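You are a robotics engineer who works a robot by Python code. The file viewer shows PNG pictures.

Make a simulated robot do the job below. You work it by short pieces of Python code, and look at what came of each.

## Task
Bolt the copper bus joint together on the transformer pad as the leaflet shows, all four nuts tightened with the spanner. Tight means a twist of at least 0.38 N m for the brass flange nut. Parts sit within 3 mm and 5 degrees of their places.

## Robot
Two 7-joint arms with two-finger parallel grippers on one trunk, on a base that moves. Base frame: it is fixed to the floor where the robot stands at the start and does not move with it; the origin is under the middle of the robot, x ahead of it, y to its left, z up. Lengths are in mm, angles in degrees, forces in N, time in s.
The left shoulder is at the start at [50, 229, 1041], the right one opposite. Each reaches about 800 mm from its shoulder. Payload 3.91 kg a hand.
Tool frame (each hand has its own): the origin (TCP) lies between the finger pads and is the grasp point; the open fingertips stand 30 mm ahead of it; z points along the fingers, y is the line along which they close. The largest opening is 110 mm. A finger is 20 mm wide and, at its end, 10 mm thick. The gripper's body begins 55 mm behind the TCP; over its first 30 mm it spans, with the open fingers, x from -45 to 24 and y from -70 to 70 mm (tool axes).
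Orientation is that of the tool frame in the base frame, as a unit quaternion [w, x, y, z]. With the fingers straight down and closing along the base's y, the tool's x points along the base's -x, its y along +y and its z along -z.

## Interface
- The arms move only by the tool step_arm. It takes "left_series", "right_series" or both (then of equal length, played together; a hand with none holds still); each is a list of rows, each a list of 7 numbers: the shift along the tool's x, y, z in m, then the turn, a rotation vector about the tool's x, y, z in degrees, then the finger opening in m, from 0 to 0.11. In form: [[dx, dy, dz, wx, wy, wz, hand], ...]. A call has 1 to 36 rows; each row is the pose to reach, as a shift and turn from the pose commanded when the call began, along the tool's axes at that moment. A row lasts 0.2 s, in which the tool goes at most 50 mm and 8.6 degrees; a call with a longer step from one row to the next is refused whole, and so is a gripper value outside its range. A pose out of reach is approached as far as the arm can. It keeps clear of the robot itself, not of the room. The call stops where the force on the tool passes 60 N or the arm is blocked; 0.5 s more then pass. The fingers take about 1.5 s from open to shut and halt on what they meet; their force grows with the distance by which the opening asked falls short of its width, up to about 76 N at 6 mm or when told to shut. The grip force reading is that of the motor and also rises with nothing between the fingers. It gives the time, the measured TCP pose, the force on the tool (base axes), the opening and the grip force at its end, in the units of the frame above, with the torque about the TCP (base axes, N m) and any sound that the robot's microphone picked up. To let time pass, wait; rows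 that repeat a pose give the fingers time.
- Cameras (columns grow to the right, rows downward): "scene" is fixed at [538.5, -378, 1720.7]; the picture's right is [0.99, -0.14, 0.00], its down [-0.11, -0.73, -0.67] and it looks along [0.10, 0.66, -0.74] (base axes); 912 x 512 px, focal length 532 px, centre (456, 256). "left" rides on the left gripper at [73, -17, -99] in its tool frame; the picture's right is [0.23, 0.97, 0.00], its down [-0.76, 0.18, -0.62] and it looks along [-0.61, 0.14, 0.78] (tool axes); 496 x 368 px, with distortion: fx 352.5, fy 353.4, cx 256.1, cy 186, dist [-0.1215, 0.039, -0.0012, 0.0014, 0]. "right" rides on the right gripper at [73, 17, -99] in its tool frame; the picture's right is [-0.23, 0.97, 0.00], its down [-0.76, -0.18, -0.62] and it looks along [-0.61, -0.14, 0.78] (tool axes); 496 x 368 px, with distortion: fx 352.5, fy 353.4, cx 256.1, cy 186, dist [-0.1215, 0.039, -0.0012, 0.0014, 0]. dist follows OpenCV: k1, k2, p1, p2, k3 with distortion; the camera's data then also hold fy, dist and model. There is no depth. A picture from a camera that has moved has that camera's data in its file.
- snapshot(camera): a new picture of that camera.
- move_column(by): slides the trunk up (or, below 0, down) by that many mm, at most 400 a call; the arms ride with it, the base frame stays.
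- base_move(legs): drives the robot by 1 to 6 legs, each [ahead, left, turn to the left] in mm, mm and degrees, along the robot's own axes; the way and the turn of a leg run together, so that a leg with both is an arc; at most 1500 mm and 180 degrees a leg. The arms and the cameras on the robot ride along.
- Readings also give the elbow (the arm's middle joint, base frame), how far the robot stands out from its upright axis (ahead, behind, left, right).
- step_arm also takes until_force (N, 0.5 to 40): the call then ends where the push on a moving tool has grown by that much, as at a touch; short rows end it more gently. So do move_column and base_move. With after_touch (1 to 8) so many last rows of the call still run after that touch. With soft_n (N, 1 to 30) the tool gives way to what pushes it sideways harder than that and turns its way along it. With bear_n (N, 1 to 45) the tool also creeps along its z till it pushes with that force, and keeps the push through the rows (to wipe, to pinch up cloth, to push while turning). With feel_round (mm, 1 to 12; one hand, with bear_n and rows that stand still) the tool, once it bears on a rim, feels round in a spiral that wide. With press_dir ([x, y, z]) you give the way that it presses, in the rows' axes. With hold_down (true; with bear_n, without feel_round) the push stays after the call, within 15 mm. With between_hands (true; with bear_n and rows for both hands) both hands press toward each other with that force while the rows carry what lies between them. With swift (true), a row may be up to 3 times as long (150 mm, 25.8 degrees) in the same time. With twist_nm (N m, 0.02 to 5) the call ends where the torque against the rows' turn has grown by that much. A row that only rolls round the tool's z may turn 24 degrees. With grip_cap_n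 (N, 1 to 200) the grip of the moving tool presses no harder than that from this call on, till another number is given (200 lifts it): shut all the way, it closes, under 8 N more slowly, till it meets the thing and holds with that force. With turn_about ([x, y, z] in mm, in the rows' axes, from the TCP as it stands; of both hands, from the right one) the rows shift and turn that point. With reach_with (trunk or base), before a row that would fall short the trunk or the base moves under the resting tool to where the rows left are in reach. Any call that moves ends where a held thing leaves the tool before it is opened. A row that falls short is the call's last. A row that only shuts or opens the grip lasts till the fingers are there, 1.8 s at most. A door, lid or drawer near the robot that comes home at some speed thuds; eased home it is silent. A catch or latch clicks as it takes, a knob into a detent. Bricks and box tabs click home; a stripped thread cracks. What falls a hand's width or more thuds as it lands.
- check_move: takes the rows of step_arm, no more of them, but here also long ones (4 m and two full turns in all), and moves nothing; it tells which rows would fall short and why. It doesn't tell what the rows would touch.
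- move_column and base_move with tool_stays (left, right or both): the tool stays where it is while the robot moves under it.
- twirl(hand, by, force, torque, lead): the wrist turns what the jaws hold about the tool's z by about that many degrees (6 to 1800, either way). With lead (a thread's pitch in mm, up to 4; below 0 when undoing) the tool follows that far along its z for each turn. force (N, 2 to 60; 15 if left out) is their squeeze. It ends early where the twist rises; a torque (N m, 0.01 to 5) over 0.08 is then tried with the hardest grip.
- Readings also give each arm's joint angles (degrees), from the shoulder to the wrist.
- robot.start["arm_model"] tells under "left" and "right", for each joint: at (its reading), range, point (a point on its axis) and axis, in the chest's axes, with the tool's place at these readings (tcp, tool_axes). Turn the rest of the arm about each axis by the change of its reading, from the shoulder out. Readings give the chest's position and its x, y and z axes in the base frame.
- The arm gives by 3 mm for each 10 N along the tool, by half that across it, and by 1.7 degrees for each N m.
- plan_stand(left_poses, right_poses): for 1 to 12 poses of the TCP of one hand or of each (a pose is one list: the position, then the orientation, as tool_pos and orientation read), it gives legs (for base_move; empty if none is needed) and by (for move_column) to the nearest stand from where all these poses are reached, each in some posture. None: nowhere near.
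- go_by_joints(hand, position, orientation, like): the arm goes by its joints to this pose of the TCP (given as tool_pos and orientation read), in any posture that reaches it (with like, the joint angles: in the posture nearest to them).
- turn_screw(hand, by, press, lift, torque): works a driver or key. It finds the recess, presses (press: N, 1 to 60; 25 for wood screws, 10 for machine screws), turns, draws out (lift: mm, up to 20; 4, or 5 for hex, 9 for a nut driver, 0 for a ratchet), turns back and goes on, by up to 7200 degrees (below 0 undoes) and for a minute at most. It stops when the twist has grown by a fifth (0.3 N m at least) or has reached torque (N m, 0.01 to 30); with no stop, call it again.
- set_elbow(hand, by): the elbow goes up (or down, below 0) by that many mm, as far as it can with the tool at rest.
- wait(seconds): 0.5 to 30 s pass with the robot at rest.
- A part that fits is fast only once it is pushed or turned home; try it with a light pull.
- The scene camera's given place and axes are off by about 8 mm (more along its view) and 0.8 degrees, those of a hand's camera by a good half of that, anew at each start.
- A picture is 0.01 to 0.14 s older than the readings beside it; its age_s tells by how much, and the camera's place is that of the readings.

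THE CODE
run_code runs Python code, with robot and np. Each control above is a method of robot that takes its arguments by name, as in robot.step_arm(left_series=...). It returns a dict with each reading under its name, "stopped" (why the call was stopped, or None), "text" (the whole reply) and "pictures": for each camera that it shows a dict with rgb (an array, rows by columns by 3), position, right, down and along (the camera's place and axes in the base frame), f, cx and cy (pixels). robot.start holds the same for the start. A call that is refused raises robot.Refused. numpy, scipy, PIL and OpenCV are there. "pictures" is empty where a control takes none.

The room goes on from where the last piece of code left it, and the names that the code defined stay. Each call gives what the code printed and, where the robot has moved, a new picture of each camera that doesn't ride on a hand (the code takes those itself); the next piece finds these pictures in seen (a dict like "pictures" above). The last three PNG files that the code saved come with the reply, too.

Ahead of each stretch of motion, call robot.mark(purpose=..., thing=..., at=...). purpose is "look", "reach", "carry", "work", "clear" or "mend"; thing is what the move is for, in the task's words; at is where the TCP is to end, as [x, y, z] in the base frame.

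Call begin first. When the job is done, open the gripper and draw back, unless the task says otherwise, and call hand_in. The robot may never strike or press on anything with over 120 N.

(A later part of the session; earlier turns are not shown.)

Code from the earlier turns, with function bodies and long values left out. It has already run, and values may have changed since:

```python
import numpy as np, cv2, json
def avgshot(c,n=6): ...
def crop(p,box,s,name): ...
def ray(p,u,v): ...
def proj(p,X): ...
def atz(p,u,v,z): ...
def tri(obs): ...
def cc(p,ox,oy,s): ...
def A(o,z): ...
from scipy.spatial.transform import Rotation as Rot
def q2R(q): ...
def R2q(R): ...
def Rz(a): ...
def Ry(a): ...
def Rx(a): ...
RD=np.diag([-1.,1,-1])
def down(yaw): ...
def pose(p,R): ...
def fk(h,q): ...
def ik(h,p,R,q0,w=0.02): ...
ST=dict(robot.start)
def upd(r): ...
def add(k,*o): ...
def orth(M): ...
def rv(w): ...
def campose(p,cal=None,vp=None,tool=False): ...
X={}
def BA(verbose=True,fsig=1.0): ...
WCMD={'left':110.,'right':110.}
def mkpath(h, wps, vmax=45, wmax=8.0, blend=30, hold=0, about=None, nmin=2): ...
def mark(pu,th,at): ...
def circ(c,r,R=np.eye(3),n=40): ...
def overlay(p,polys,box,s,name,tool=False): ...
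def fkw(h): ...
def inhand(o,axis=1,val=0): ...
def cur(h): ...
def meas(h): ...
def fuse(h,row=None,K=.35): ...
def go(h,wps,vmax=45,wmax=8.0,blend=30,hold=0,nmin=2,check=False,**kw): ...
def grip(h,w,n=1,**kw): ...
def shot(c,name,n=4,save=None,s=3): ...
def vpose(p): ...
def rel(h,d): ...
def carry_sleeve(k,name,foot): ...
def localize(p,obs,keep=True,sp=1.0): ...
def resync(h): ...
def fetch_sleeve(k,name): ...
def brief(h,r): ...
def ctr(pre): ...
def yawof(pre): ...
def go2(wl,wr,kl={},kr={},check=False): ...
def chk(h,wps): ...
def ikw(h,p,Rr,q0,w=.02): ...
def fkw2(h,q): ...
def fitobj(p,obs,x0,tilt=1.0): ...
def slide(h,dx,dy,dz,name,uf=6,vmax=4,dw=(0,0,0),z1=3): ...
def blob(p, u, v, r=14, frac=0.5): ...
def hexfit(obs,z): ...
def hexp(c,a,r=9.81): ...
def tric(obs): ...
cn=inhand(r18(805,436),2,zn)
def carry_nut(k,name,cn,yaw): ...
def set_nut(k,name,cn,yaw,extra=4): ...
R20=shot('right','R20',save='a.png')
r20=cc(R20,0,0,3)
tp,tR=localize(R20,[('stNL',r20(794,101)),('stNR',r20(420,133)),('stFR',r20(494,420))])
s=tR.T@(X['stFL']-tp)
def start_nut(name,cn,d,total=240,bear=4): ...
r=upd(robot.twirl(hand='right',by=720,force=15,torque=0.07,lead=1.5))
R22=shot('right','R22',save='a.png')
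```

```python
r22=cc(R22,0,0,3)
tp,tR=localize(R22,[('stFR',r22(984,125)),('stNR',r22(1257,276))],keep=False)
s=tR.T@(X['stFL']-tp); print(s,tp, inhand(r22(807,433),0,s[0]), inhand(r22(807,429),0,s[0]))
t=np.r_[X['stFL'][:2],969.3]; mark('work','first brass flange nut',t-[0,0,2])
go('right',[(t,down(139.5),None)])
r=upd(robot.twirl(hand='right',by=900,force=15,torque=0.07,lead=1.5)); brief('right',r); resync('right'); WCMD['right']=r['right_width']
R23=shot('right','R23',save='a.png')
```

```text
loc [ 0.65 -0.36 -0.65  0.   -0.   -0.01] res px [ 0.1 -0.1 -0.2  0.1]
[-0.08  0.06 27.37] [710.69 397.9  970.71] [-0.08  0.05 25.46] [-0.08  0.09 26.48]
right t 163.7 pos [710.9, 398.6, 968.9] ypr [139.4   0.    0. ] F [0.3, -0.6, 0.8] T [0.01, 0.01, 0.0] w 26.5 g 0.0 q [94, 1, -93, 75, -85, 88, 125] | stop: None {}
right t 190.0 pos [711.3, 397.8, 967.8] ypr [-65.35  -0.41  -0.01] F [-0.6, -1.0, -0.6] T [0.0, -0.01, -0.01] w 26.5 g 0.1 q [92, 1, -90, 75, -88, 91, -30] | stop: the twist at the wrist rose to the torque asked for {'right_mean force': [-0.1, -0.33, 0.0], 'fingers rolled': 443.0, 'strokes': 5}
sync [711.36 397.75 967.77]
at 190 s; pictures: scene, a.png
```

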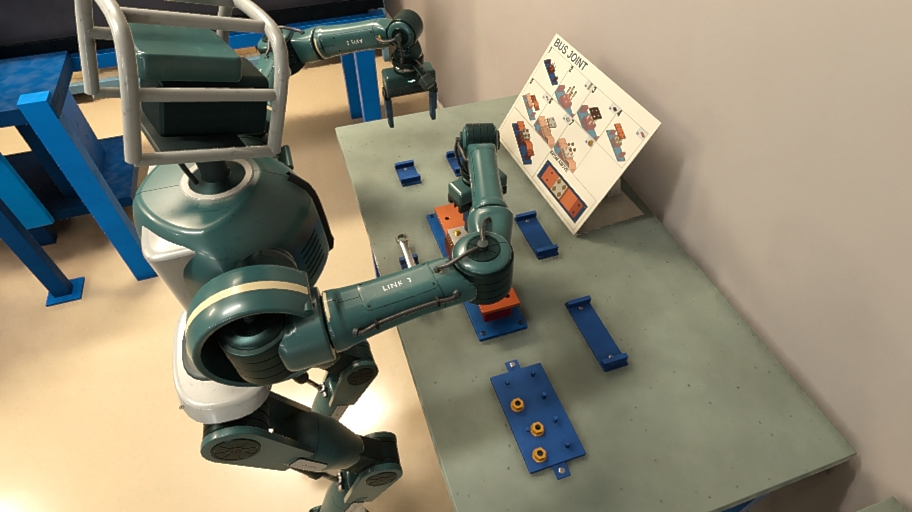

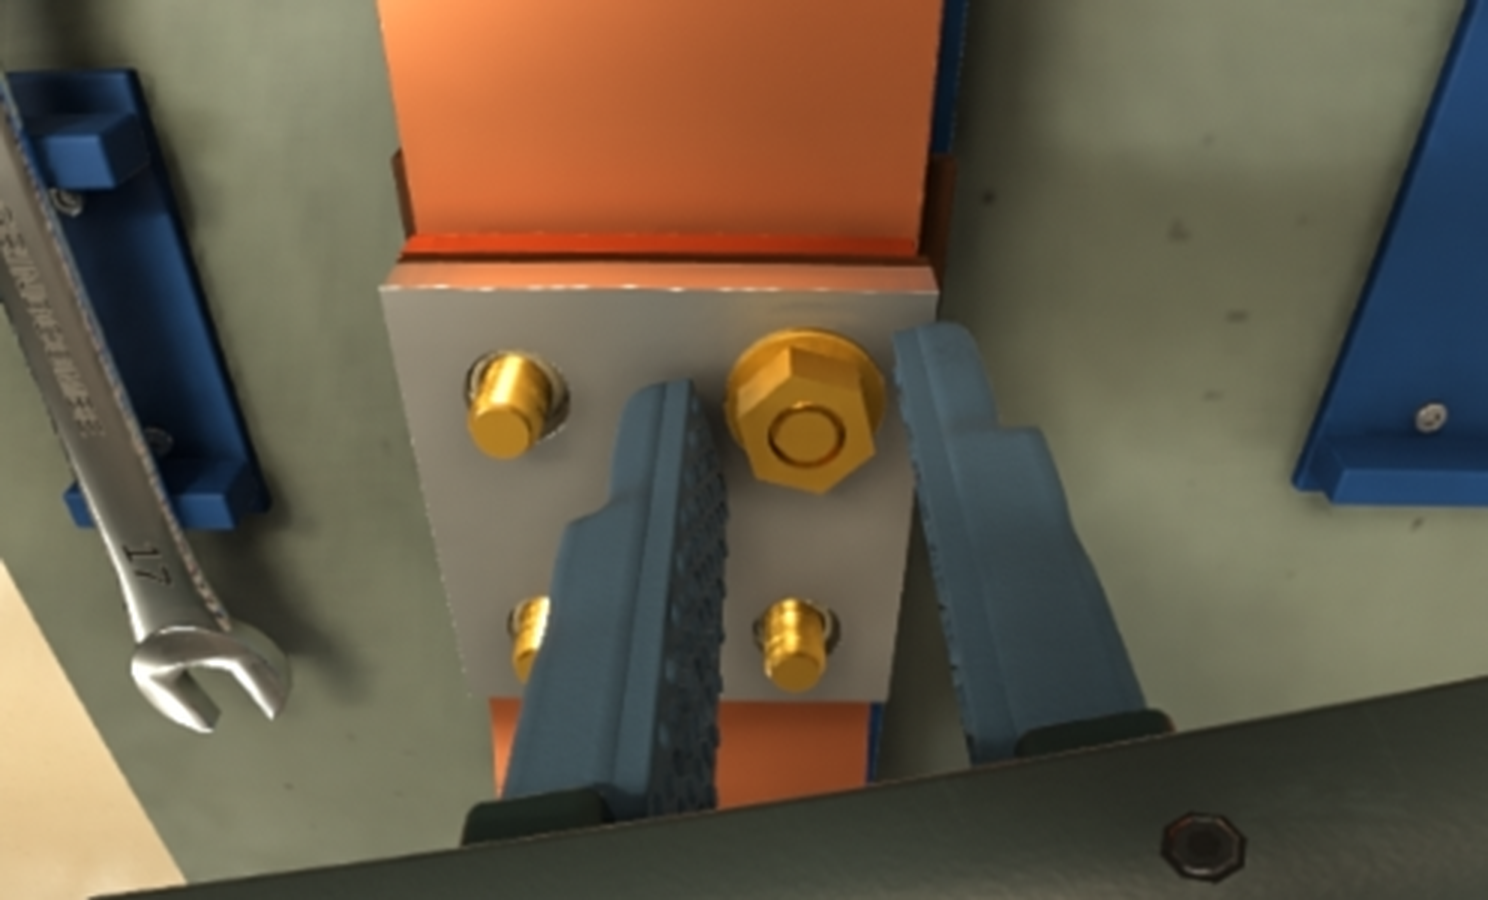

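```python
r23=cc(R23,0,0,3)
tp,tR=localize(R23,[('stNL',r23(499,431)),('stFL',r23(807,436)),('stFR',r23(795,672))])
HX={}
HX['FL']=hexfit([r23(737,423),r23(789,376),r23(861,390),r23(875,453),r23(819,494),r23(753,479)],943.6)
def fetch_nut(k,yaw,names):
    p0,Rc=cur('right'); t=np.r_[X[k][:2],900.5]; Rn=down(yaw)
    mark('reach',names,t)
    go('right',[(np.r_[p0[:2],1010],Rc,None),(np.r_[t[:2],990],Rn,30),(t+[0,0,16],Rn,30)],blend=25); resync('right')
    go('right',[(t,Rn,None)],vmax=10)
    grip('right',0,grip_cap_n=30); resync('right')
fetch_nut('nut2',9.7,'second brass flange nut')
R24=shot('right','R24',save='a.png')
```

```text
loc [-0.47  0.05 -0.26 -0.    0.    0.01] res px [ 0.1  0.1 -0.1 -0.2  0.   0.1]
hex [710.73 397.86 943.6 ] corner dir -4.6 r [ 9.6  9.8 10.3 10.   9.8 10. ]
right t 193.3 pos [718.5, 23.6, 916.9] ypr [9.64 0.11 0.01] F [-1.3, 0.3, 0.3] T [-0.02, 0.01, 0.02] w 29.6 g 0.1 q [84, 67, -89, 115, -94, 87, -132] | stop: None {}
sync [718.52  22.9  917.18]
right t 194.1 pos [721.4, 24.6, 900.6] ypr [9.52 0.1  0.12] F [0.1, 0.9, -0.2] T [0.03, -0.03, 0.01] w 29.6 g 0.2 q [82, 67, -90, 114, -96, 85, -132] | stop: None {}
right t 195.0 pos [719.2, 25.1, 900.6] ypr [9.52 0.1  0.12] F [0.7, -1.0, 0.1] T [-0.02, 0.04, 0.0] w 16.3 g 18.5 q [82, 67, -90, 114, -96, 85, -132] | stop: None {'right_mean force': [-0.06, 0.33, 0.36]}
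sync [719.55  24.67 900.76]
at 195 s; pictures: scene, a.png
```

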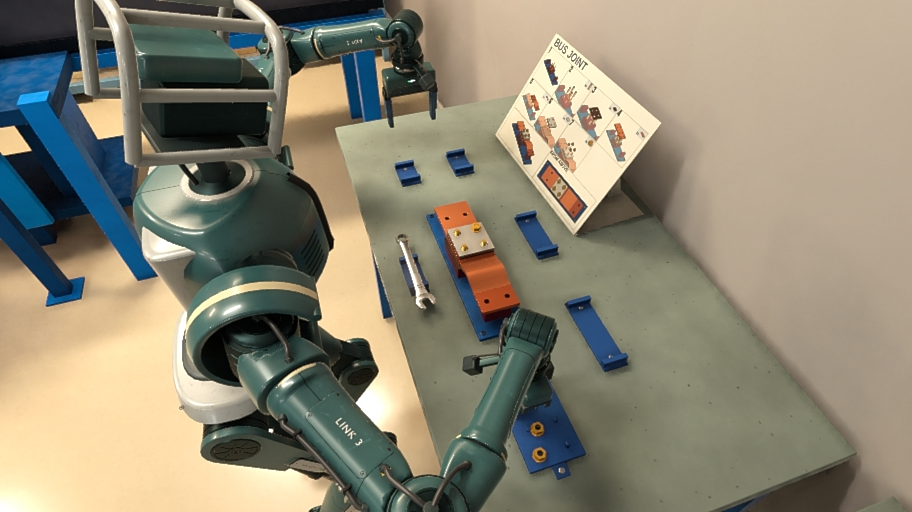

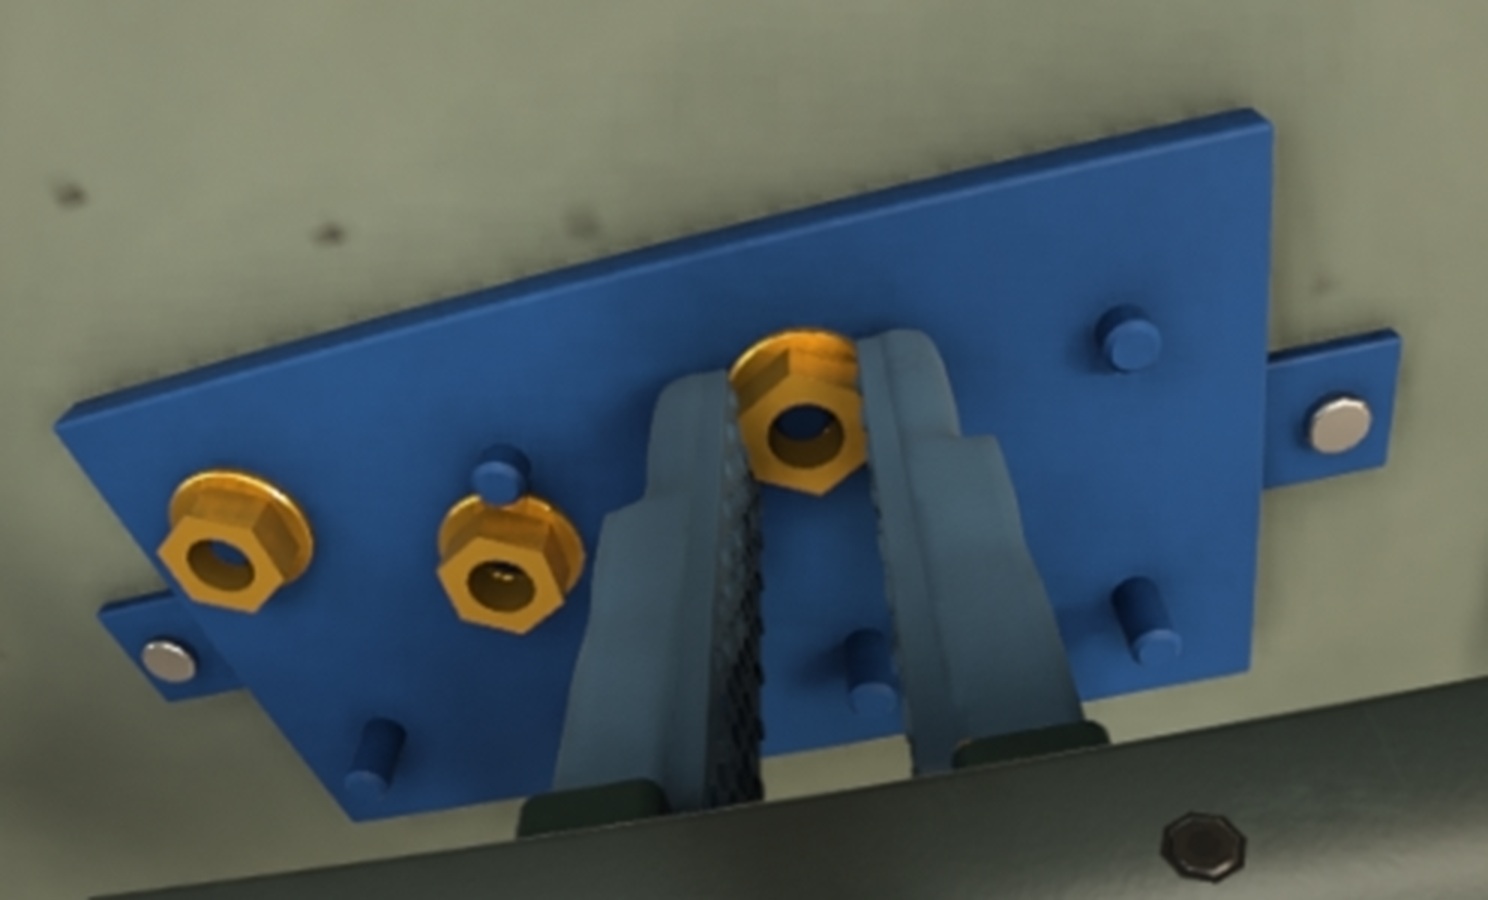

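```python
r24=cc(R24,0,0,3)
tp,tR=localize(R24,[('tb1',r24(1341,425)),('tb2',r24(168,661)),('nut3',r24(501,586)),('nut4',r24(221,565))],keep=False,sp=.7)
zn=tp[2]-876.9; cn=inhand(r24(806,436),2,zn); print(zn,cn)
pg=atz(campose(R24),*r24(496,483)[1:],872.6); print('peg3',Rz(8.3).T@(pg-X['nut3']))
print(hexfit([r24(437,574),r24(477,539),r24(542,553),r24(567,602),r24(523,636),r24(459,622)],877),hexfit([r24(157,552),r24(187,519),r24(249,529),r24(286,578),r24(255,614),r24(195,602)],877))
carry_nut('stNR','second brass flange nut',cn,20)
R25=shot('right','R25',save='a.png')
```

```text
loc [ 0.71 -0.55 -0.3  -0.   -0.    0.01] res px [-0.1  0.   0.2  0.  -0.  -0.  -0.1  0. ]
23.583640594908275 [ 0.66  0.01 23.58]
peg3 [-15.23   4.3   -4.6 ]
hex [743.09 -23.92 877.  ] corner dir 8.3 r [ 9.8  9.8 10.1 10.3 10.1 10.4]
hex [735.42 -66.71 877.  ] corner dir 11.0 r [10.   9.4  9.9 10.  10.  10. ]
(array([743.09, -23.92, 877.  ]), np.float64(8.283904034197517)) (array([735.42, -66.71, 877.  ]), np.float64(10.984705209202799))
right t 197.6 pos [675.4, 345.6, 981.6] ypr [20.28  0.    0.  ] F [-0.1, 0.2, 0.2] T [-0.03, 0.0, -0.01] w 16.2 g 28.7 q [92, 11, -86, 94, -88, 94, -108] | stop: None {}
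at 198 s; pictures: scene, a.png
```

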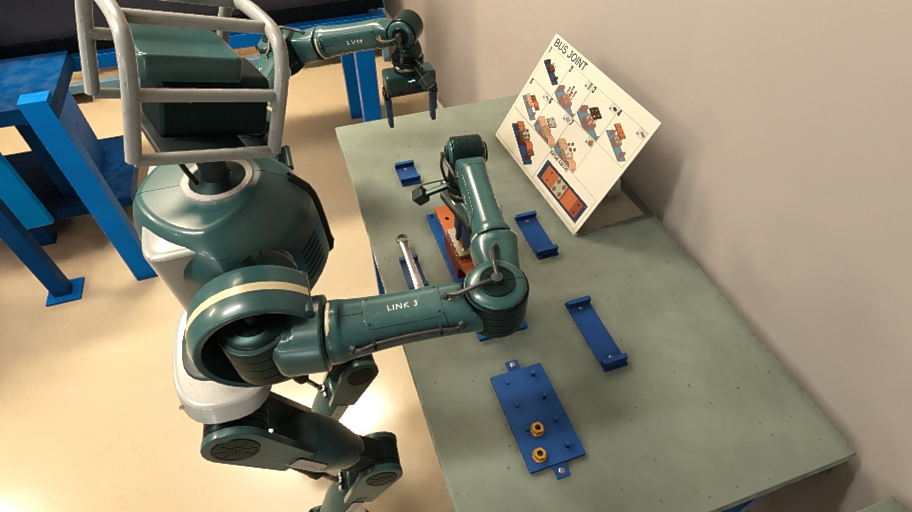

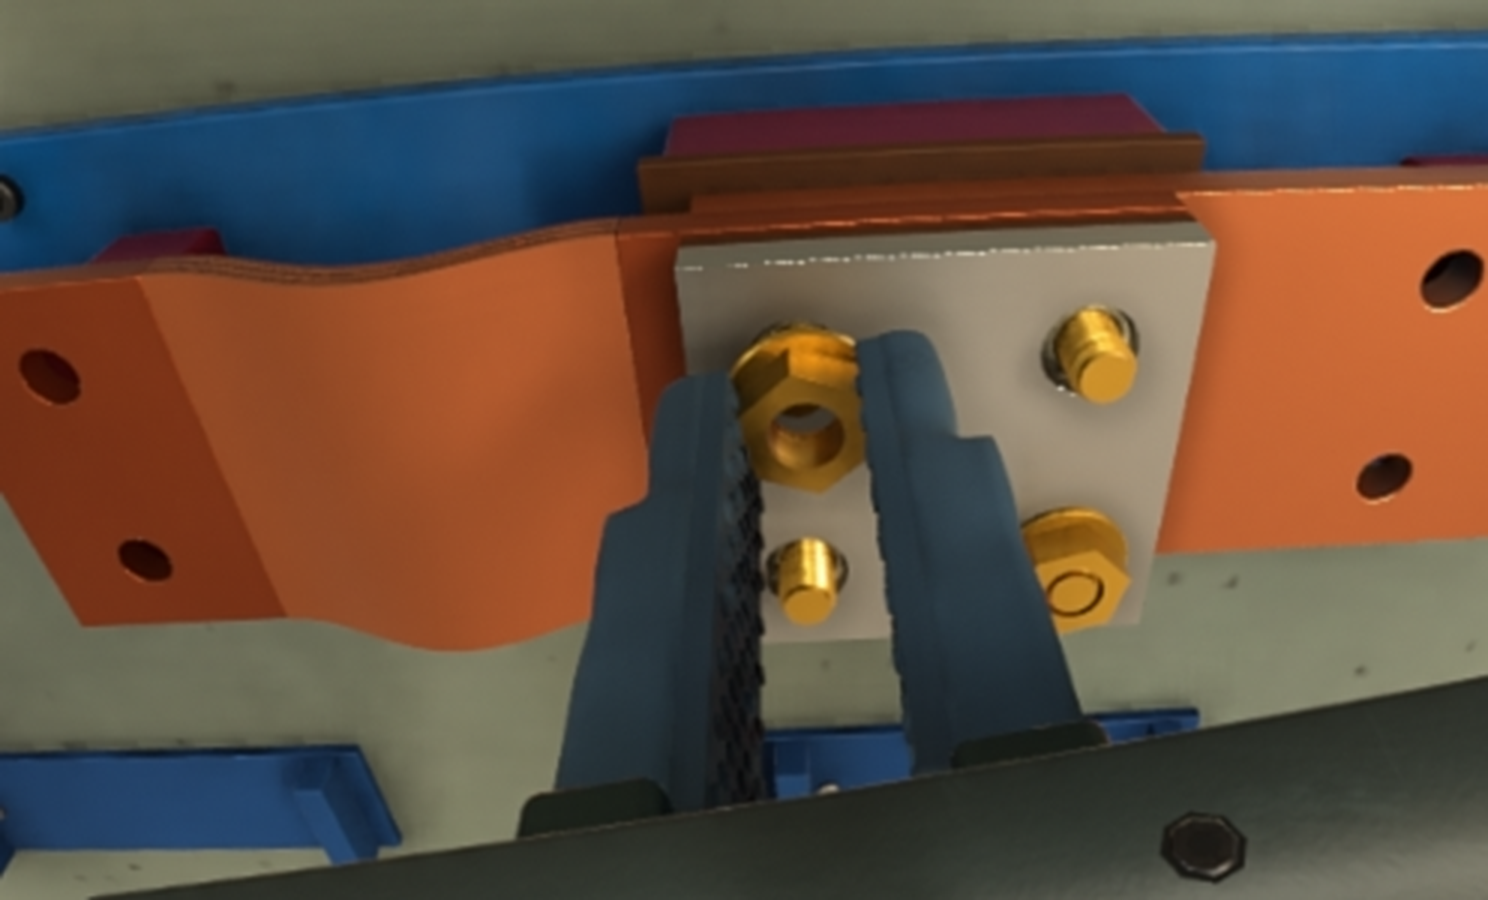

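```python
def track(o,p2,rad=9,srch=10):
    p,u,v=o; S=4
    a=cv2.getRectSubPix(p['rgb'],(2*rad+1,2*rad+1),(float(u),float(v))); n=2*(rad+srch)+1
    b=cv2.getRectSubPix(p2['rgb'],(n,n),(float(u),float(v)))
    a=cv2.resize(a,None,fx=S,fy=S,interpolation=cv2.INTER_CUBIC); b=cv2.resize(b,None,fx=S,fy=S,interpolation=cv2.INTER_CUBIC)
    m=cv2.matchTemplate(b,a,cv2.TM_CCOEFF_NORMED); _,mx,_,(x,y)=cv2.minMaxLoc(m); assert mx>.8,mx
    return (p2,u+x/S-srch,v+y/S-srch)
def put_nut(k,name,cn,ph,obs,pname,yaw=20):
    tp,tR=localize(ph,obs); print('hover',tR.T@(X[k]-tp)-cn)
    set_nut(k,name,cn,yaw)
    p2=shot('right',pname); tp,tR=localize(p2,[(kk,track(o,p2)) for kk,o in obs],keep=False)
    d=tR.T@(X[k]-tp)-cn; print('touch',d); assert np.abs(d[:2]).max()<1.6
    start_nut(name,cn,d*.85)
r25=cc(R25,0,0,3)
put_nut('stNR','second brass flange nut',cn,R25,[('stNL',r25(1106,379)),('stFL',r25(1075,594)),('stFR',r25(808,606))],'R26')
R27=shot('right','R27',save='a.png')
```

```text
loc [-0.39 -0.06 -0.04 -0.01  0.01 -0.04] res px [ 0.6  0.  -0.7 -0.1  0.   0.1]
hover [-1.98 -1.09 15.08]
right t 200.0 pos [677.1, 346.0, 972.3] ypr [19.81  0.02 -0.11] F [0.5, 1.3, 0.7] T [0.0, -0.08, -0.01] w 16.2 g 28.5 q [91, 11, -87, 93, -89, 93, -108] | stop: stopped in row 9 (right hand): the force on the tool changed by as much as was asked; the commanded pose now lies on the row's line, as far along as the tool got {}
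loc [ 0.1  -0.09  0.76 -0.    0.01 -0.05] res px [ 0.8  0.1 -0.9 -0.1 -0.1  0. ]
touch [-0.61  0.16  6.86]
right t 203.6 pos [677.6, 346.3, 973.0] ypr [139.76   0.07  -0.15] F [-0.2, -1.0, 4.6] T [-0.09, 0.01, -0.01] w 16.2 g 28.9 q [92, 11, -88, 94, -88, 92, 132] | stop: None {}
sync [676.57 345.71 973.03]
at 204 s; pictures: scene, a.png
```

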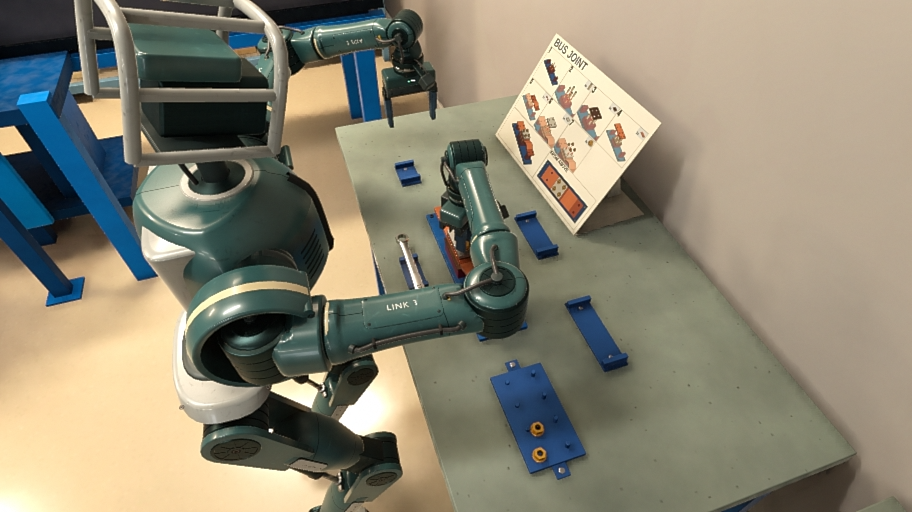

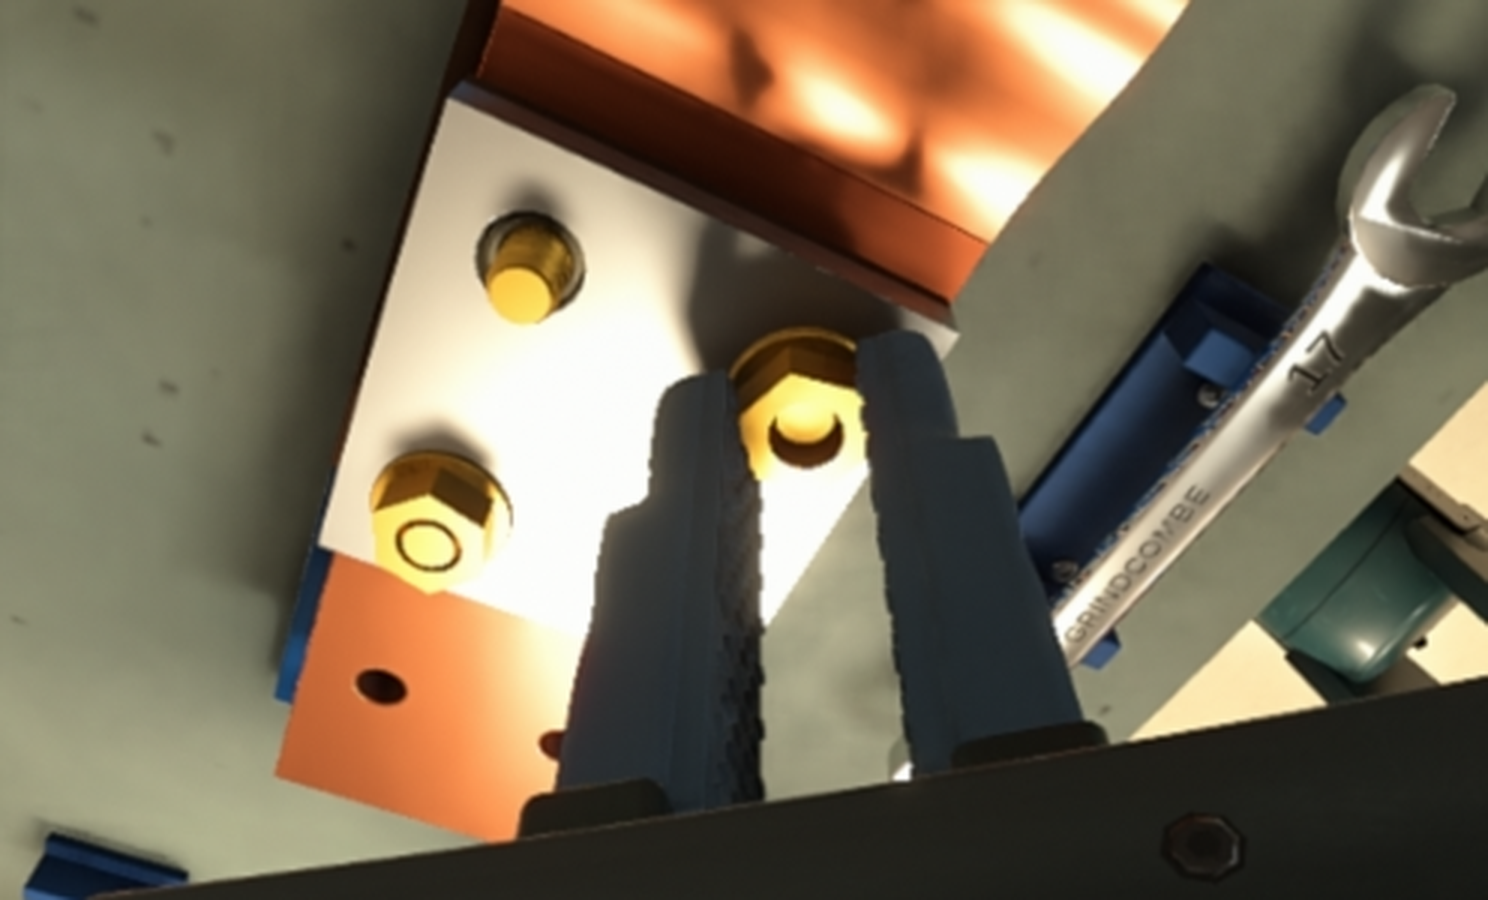

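```python
def run_down(name,by=1500):
    mark('work',name,np.r_[cur('right')[0][:2],968])
    r=upd(robot.twirl(hand='right',by=by,force=15,torque=0.07,lead=1.5)); brief('right',r); resync('right'); WCMD['right']=r['right_width']; return r
run_down('second brass flange nut')
R28=shot('right','R28',save='a.png')
```

```text
right t 256.0 pos [676.0, 345.1, 966.4] ypr [-71.04  -0.56   0.4 ] F [-0.8, 0.0, -0.6] T [0.0, 0.0, -0.04] w 26.8 g 0.1 q [89, 11, -86, 94, -91, 94, -16] | stop: the twist at the wrist rose to the torque asked for {'right_mean force': [-0.14, -0.18, -0.22], 'fingers rolled': 1166.0, 'strokes': 9}
sync [675.95 345.02 966.75]
at 256 s; pictures: scene, a.png
```

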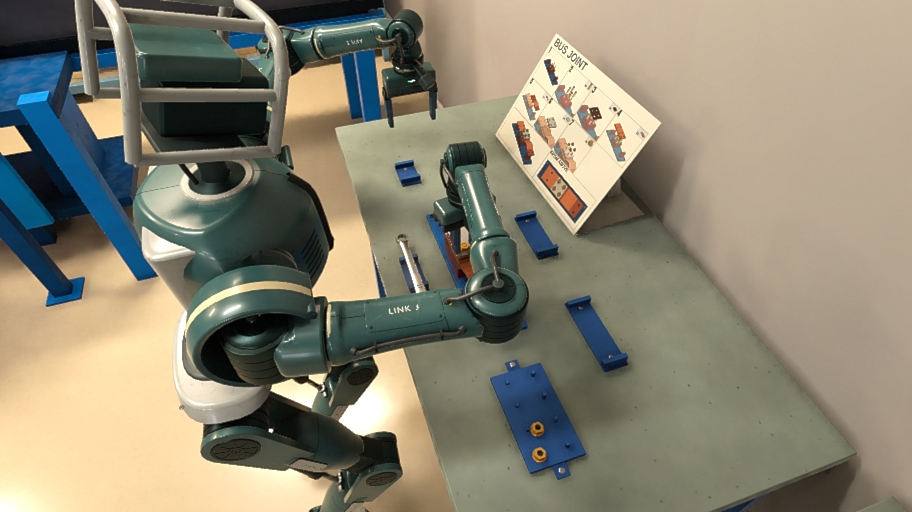

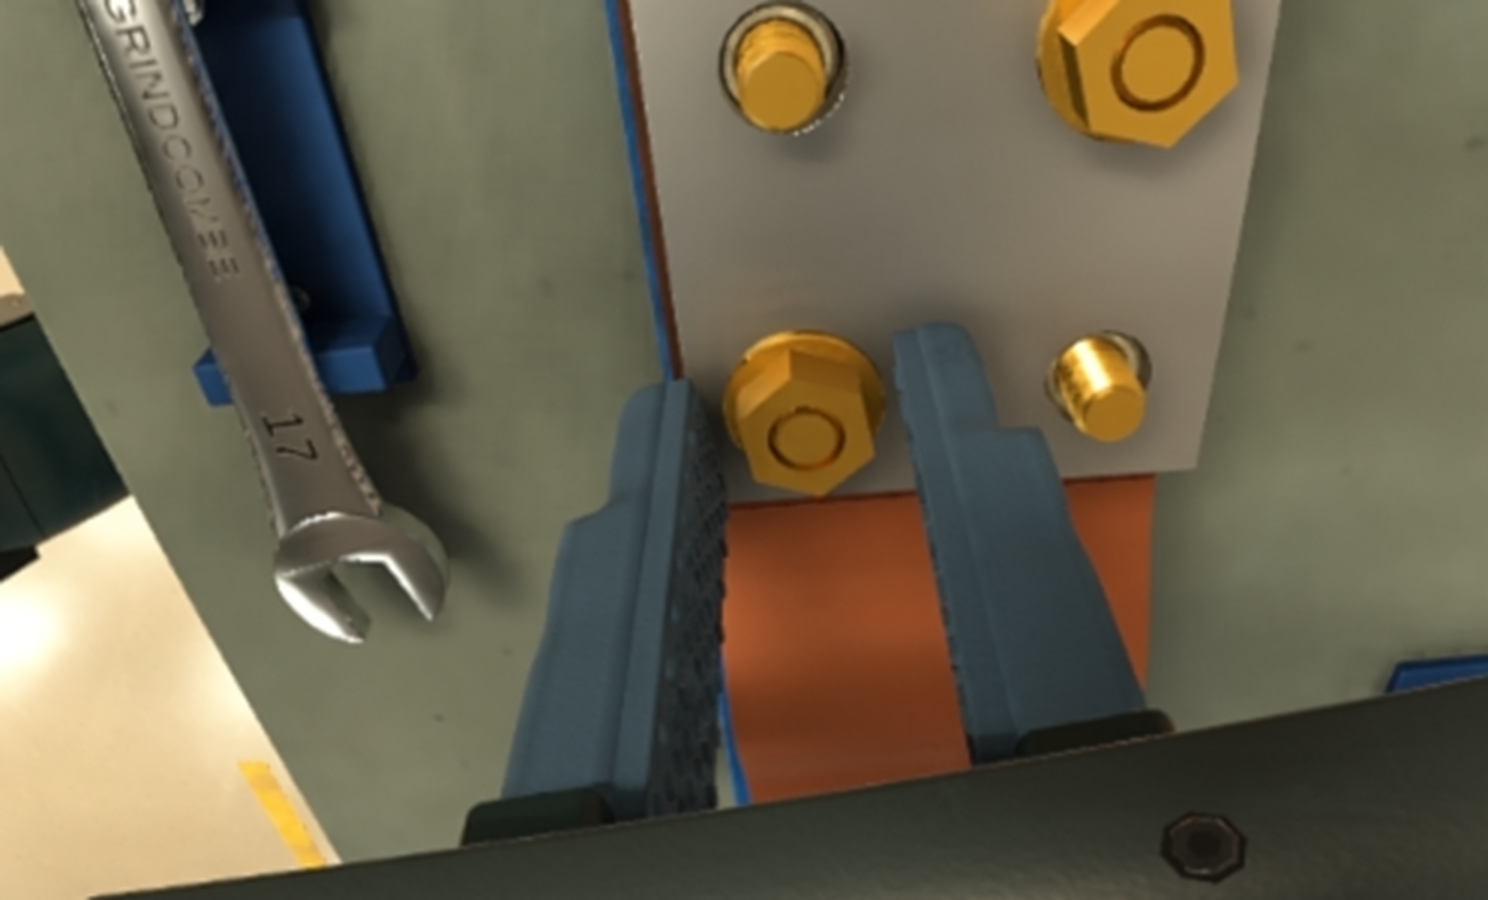

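```python
r28=cc(R28,0,0,3)
tp,tR=localize(R28,[('stNL',r28(780,93)),('stFL',r28(1158,62)),('stFR',r28(1113,414)),('stNR',r28(807,439))])
HX['NR']=hexfit([r28(737,425),r28(789,379),r28(861,393),r28(875,456),r28(820,497),r28(753,482)],943.6)
fetch_nut('nut3',8.3,'third brass flange nut')
R29=shot('right','R29',save='a.png')
```

```text
loc [ 1.17  0.43  0.14  0.01 -0.05 -0.12] res px [ 0.1 -1.  -0.   1.   0.2  0.5 -0.2 -0.5]
hex [677.18 345.44 943.6 ] corner dir -10.6 r [ 9.7  9.8 10.2 10.   9.9 10. ]
right t 259.5 pos [741.8, -22.6, 914.7] ypr [ 8.49 -0.01  0.11] F [-0.3, 0.1, -0.2] T [0.04, -0.04, 0.01] w 29.8 g 0.0 q [79, 71, -83, 108, -95, 87, -142] | stop: None {}
sync [742.3  -22.4  914.04]
right t 260.2 pos [743.3, -23.4, 901.7] ypr [ 8.49 -0.01  0.11] F [0.2, -0.3, 0.3] T [-0.01, 0.01, 0.02] w 29.8 g 0.0 q [78, 71, -84, 108, -96, 86, -142] | stop: None {}
right t 261.7 pos [743.2, -23.4, 901.6] ypr [ 8.49 -0.01  0.11] F [-0.1, -0.2, -0.6] T [0.01, 0.0, 0.01] w 0.1 g 26.0 q [78, 71, -84, 108, -96, 86, -142] | stop: None {'right_mean force': [0.09, -0.03, 0.14]}
sync [743.35 -23.4  901.74]
at 262 s; pictures: scene, a.png
```

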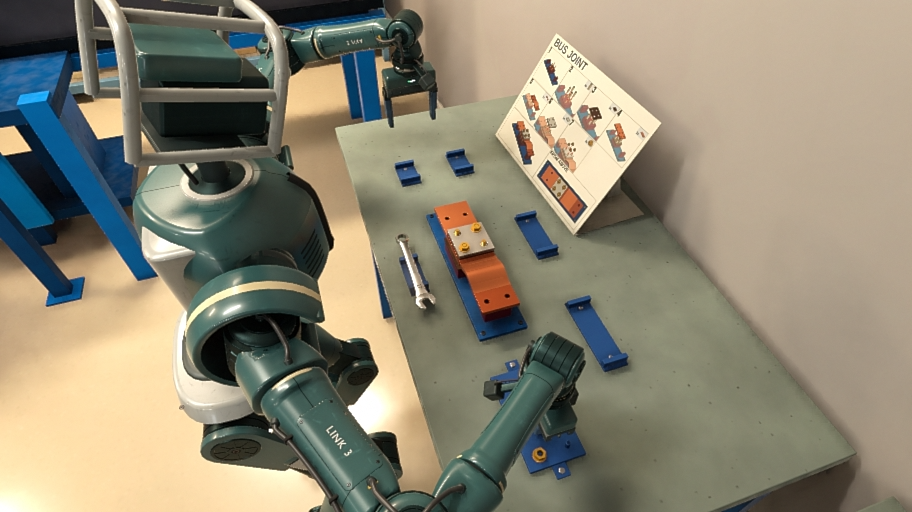

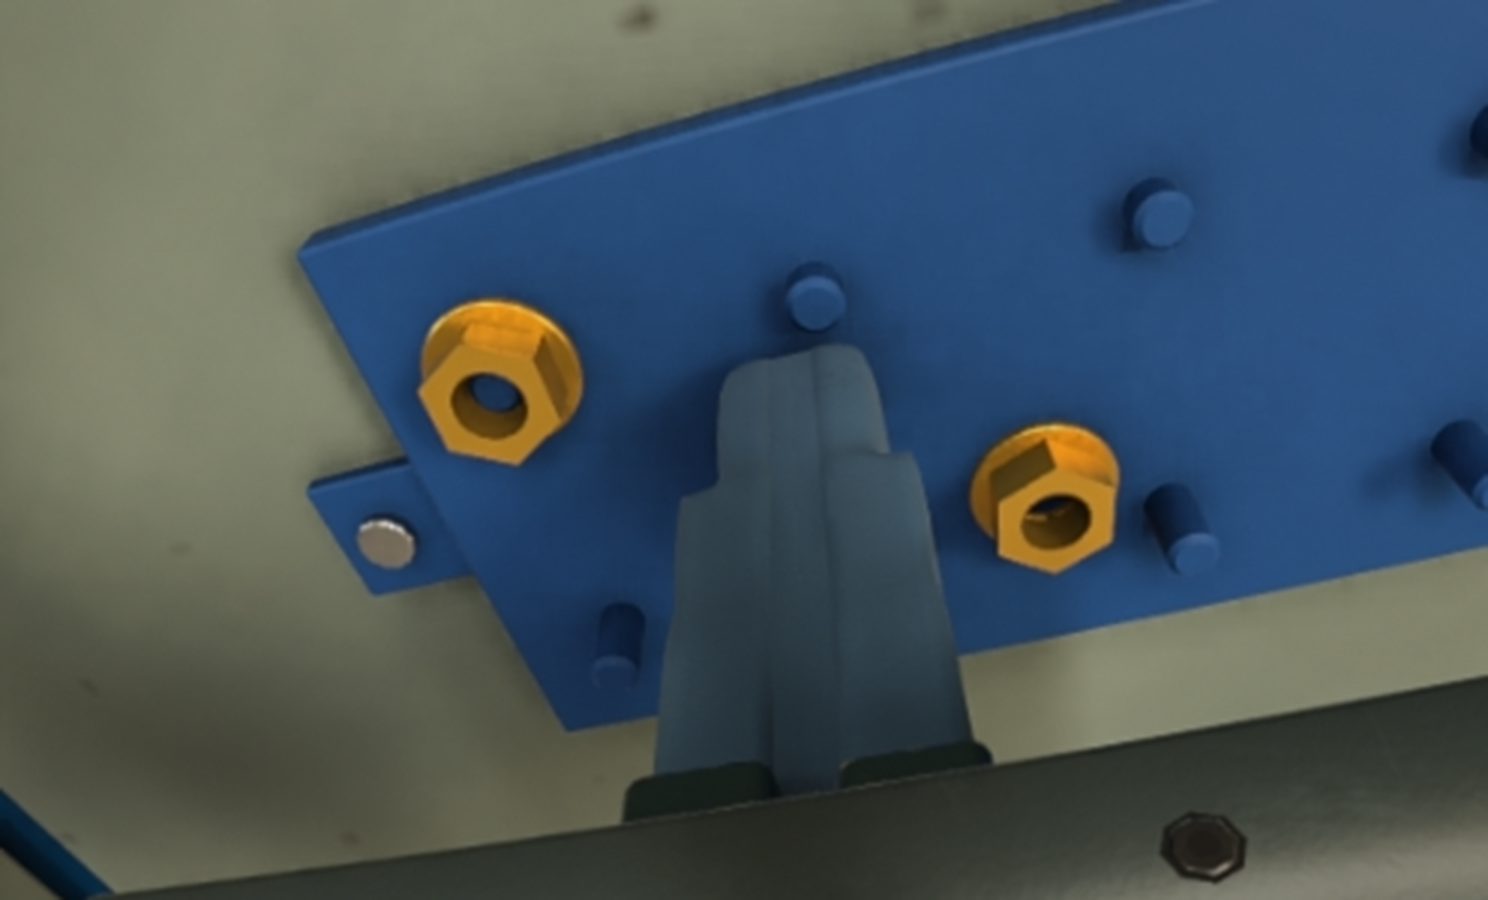

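```python
r29=cc(R29,0,0,3)
tp,tR=localize(R29,[('tb2',r29(385,543)),('nut4',r29(489,406))],keep=False,sp=.6)
c3,a3=hexfit([r29(998,502),r29(1056,467),r29(1116,487),r29(1114,542),r29(1055,574),r29(998,555)],877)
for o in [r29(1196,553),r29(615,671)]: print(atz(campose(R29),o[1],o[2],880))
for k in ['sl2','sl3']:
    d=X[k]-c3; print(k,X[k],np.hypot(*d[:2]),np.degrees(np.arctan2(d[1],d[0])))
print(ST.keys())
overlay(R29,[hexp(c3,a3),hexp(c3-[0,0,8],a3),circ(c3-[0,0,10],11.3)],(305,125,415,205),10,'a.png')
```

```text
loc [ 0.45 -0.78  0.43 -0.01  0.    0.01] res px [ 0.  -0.1 -0.2  0.2]
hex [762.57  11.67 877.  ] corner dir 3.5 r [10.  10.  10.  10.3 10.1 10. ]
[768.06  32.59 880.  ]
[783.63 -57.96 880.  ]
sl2 [768.12  32.62 899.91] 21.674595464884632 75.16964876095737
sl3 [776.46 -12.79 899.51] 28.12910451830246 -60.40518782381147
dict_keys(['stopped', 'text', 't', 'left_tool_pos', 'left_orientation', 'left_force', 'left_ft_torque', 'left_width', 'left_finger_force', 'left_joint angles', 'left_elbow', 'right_tool_pos', 'right_orientation', 'right_force', 'right_ft_torque', 'right_width', 'right_finger_force', 'right_joint angles', 'right_elbow', 'trunk travel left (down, up)', 'robot x, y, heading', 'stands out', 'chest position', 'chest axes', 'pictures', 'arm_model', 'taken', "right joints allow a turn about the tool's z of", 'left_mean force', 'right_mean force', 'stopped in row 6 (right hand)', 'stopped in row 17 (right hand)', "left joints allow a turn about the tool's z of", 'stopped in row 8 (left hand)', 'stopped in row 13 (left hand)', 'stopped in row 10 (left hand)', 'stopped in row 5 (left hand)', 'stopped in row 9 (right hand)', 'stopped in row 7 (right hand)', 'fingers rolled', 'strokes'])
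at 262 s; pictures: a.png
```

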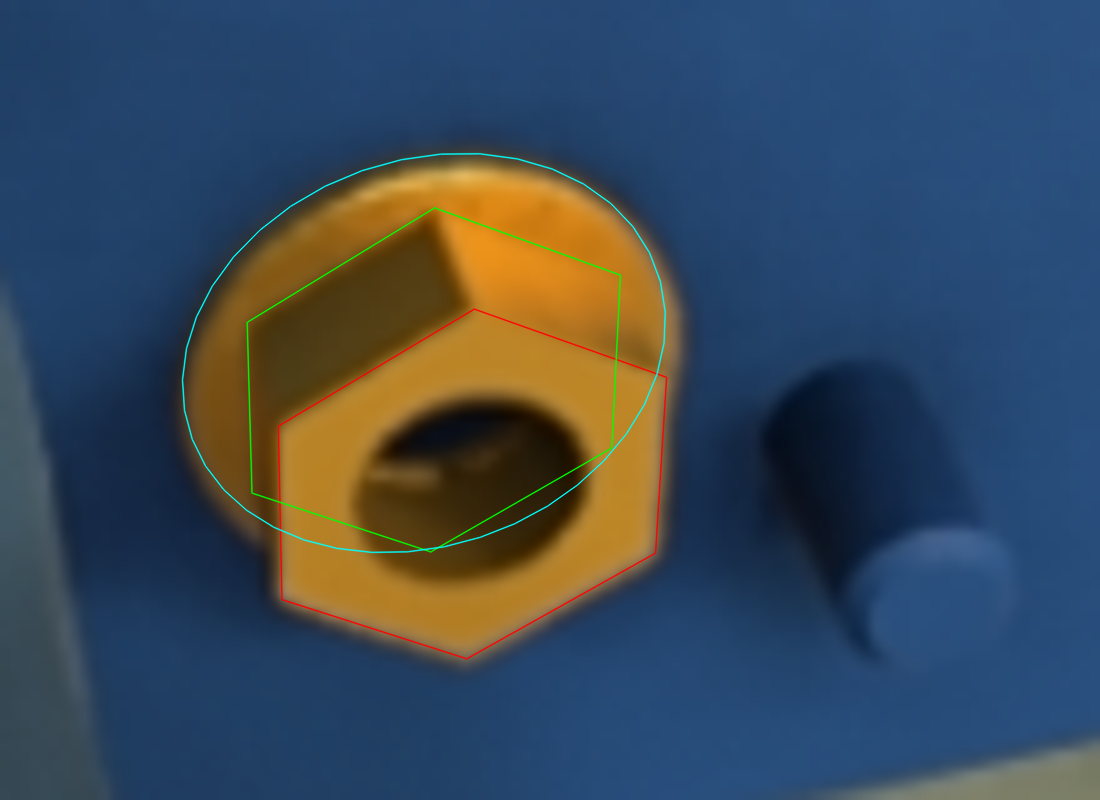

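```python
p0,Rc=cur('right'); Rn=down(-116.5); t=np.r_[c3[:2],900.5]
mark('mend','third brass flange nut',t)
go('right',[(p0+[0,0,25],down(-5),12),(t+[0,0,28],down(-100),27),(t+[0,0,16],Rn,27)],blend=10)
R30=shot('right','R30',save='a.png')
```

```text
right t 265.6 pos [763.2, 11.6, 917.5] ypr [-116.81    0.1     0.06] F [-0.3, 0.2, 1.0] T [-0.04, 0.0, 0.01] w 25.0 g 0.0 q [77, 63, -80, 104, -96, 90, -13] | stop: None {}
at 266 s; pictures: scene, a.png
```

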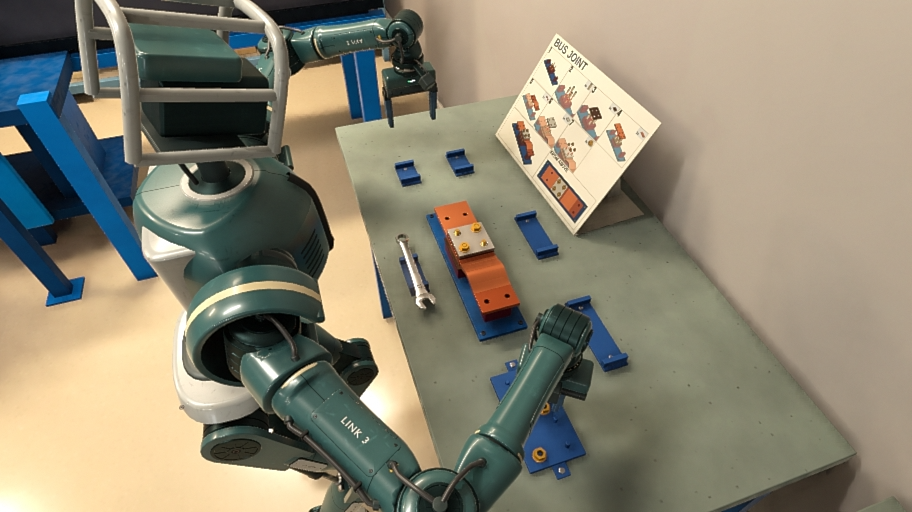

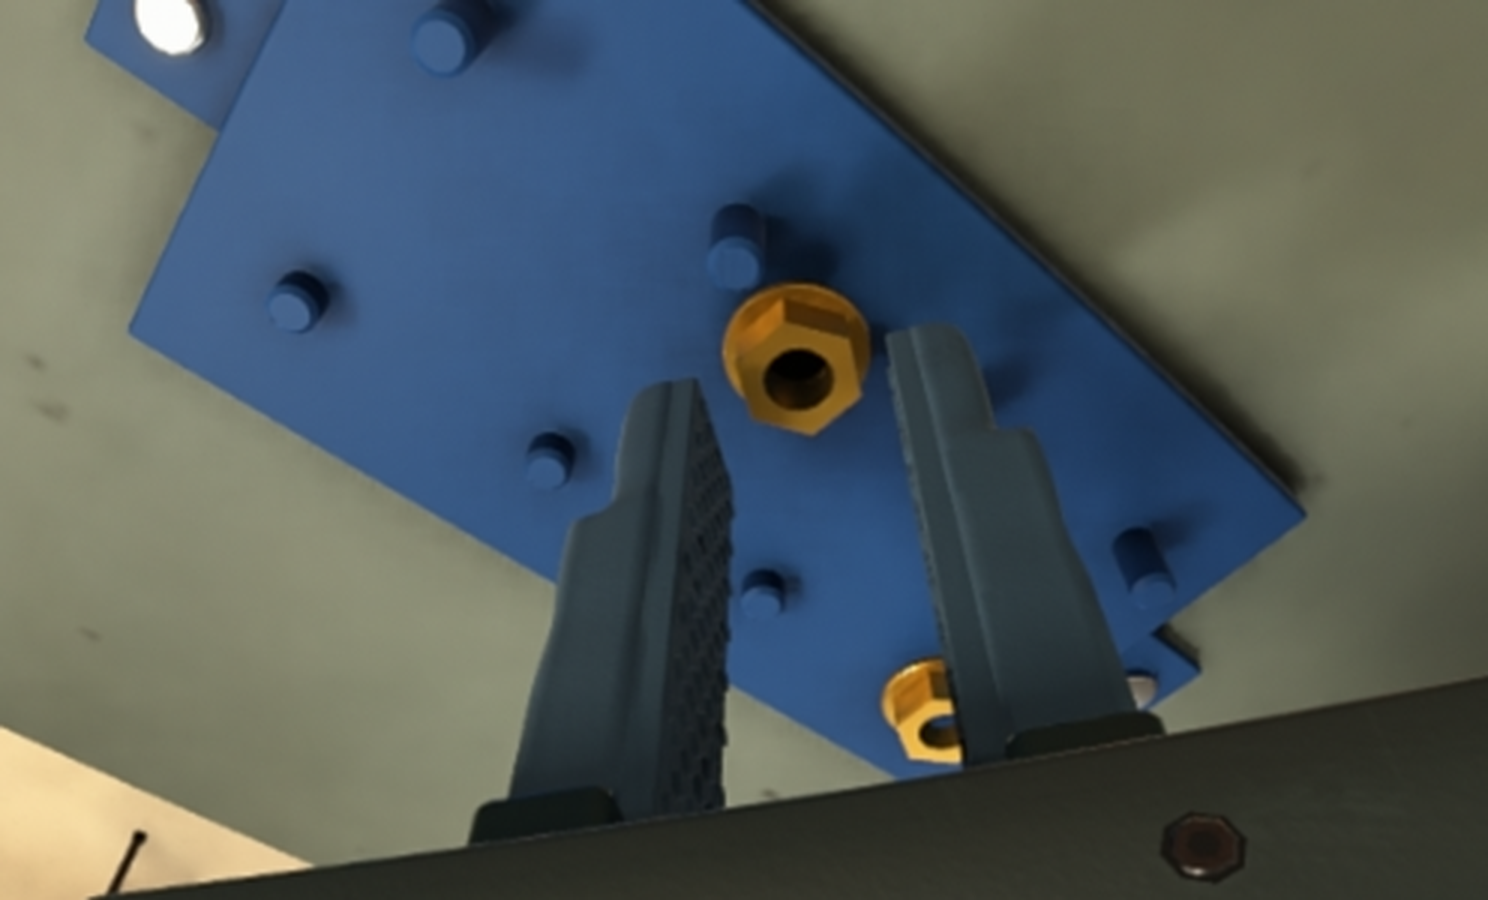

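```python
r30=cc(R30,0,0,3); X['nut3b']=c3; X['peg2']=np.r_[X['sl2'][:2],880]; X['peg1']=np.r_[X['sl1'][:2],880]
tp,tR=localize(R30,[('nut3b',r30(798,380)),('peg2',r30(733,264)),('peg1',r30(441,43)),('tb1',r30(170,16))],keep=False,sp=.7)
print(tR.T@(c3-tp))
mark('mend','third brass flange nut',t)
r=go('right',[(t,Rn,None)],vmax=5,until_force=4)
if not r['stopped']:
    grip('right',0,grip_cap_n=30); resync('right')
R31=shot('right','R31',save='a.png')
```

```text
loc [ 0.2  -0.59  0.63  0.    0.    0.05] res px [ 0.4 -0.1  0.1  0.1 -0.3 -0.1  0.   0.3]
[ 0.07 -0.61 40.34]
right t 267.1 pos [759.9, 11.7, 902.7] ypr [-116.66    0.1     0.06] F [0.2, 0.0, -0.4] T [0.0, -0.01, -0.02] w 25.0 g 0.1 q [77, 64, -83, 104, -97, 87, -13] | stop: None {}
  jump [-2.67  0.03  2.2 ]
right t 268.1 pos [760.0, 11.8, 902.4] ypr [-116.66    0.1     0.06] F [0.4, 1.5, 0.6] T [-0.01, 0.0, 0.01] w 16.4 g 24.1 q [77, 64, -83, 104, -97, 87, -13] | stop: None {'right_mean force': [0.1, 0.0, 0.02]}
sync [761.2   11.53 900.98]
at 268 s; pictures: scene, a.png
```

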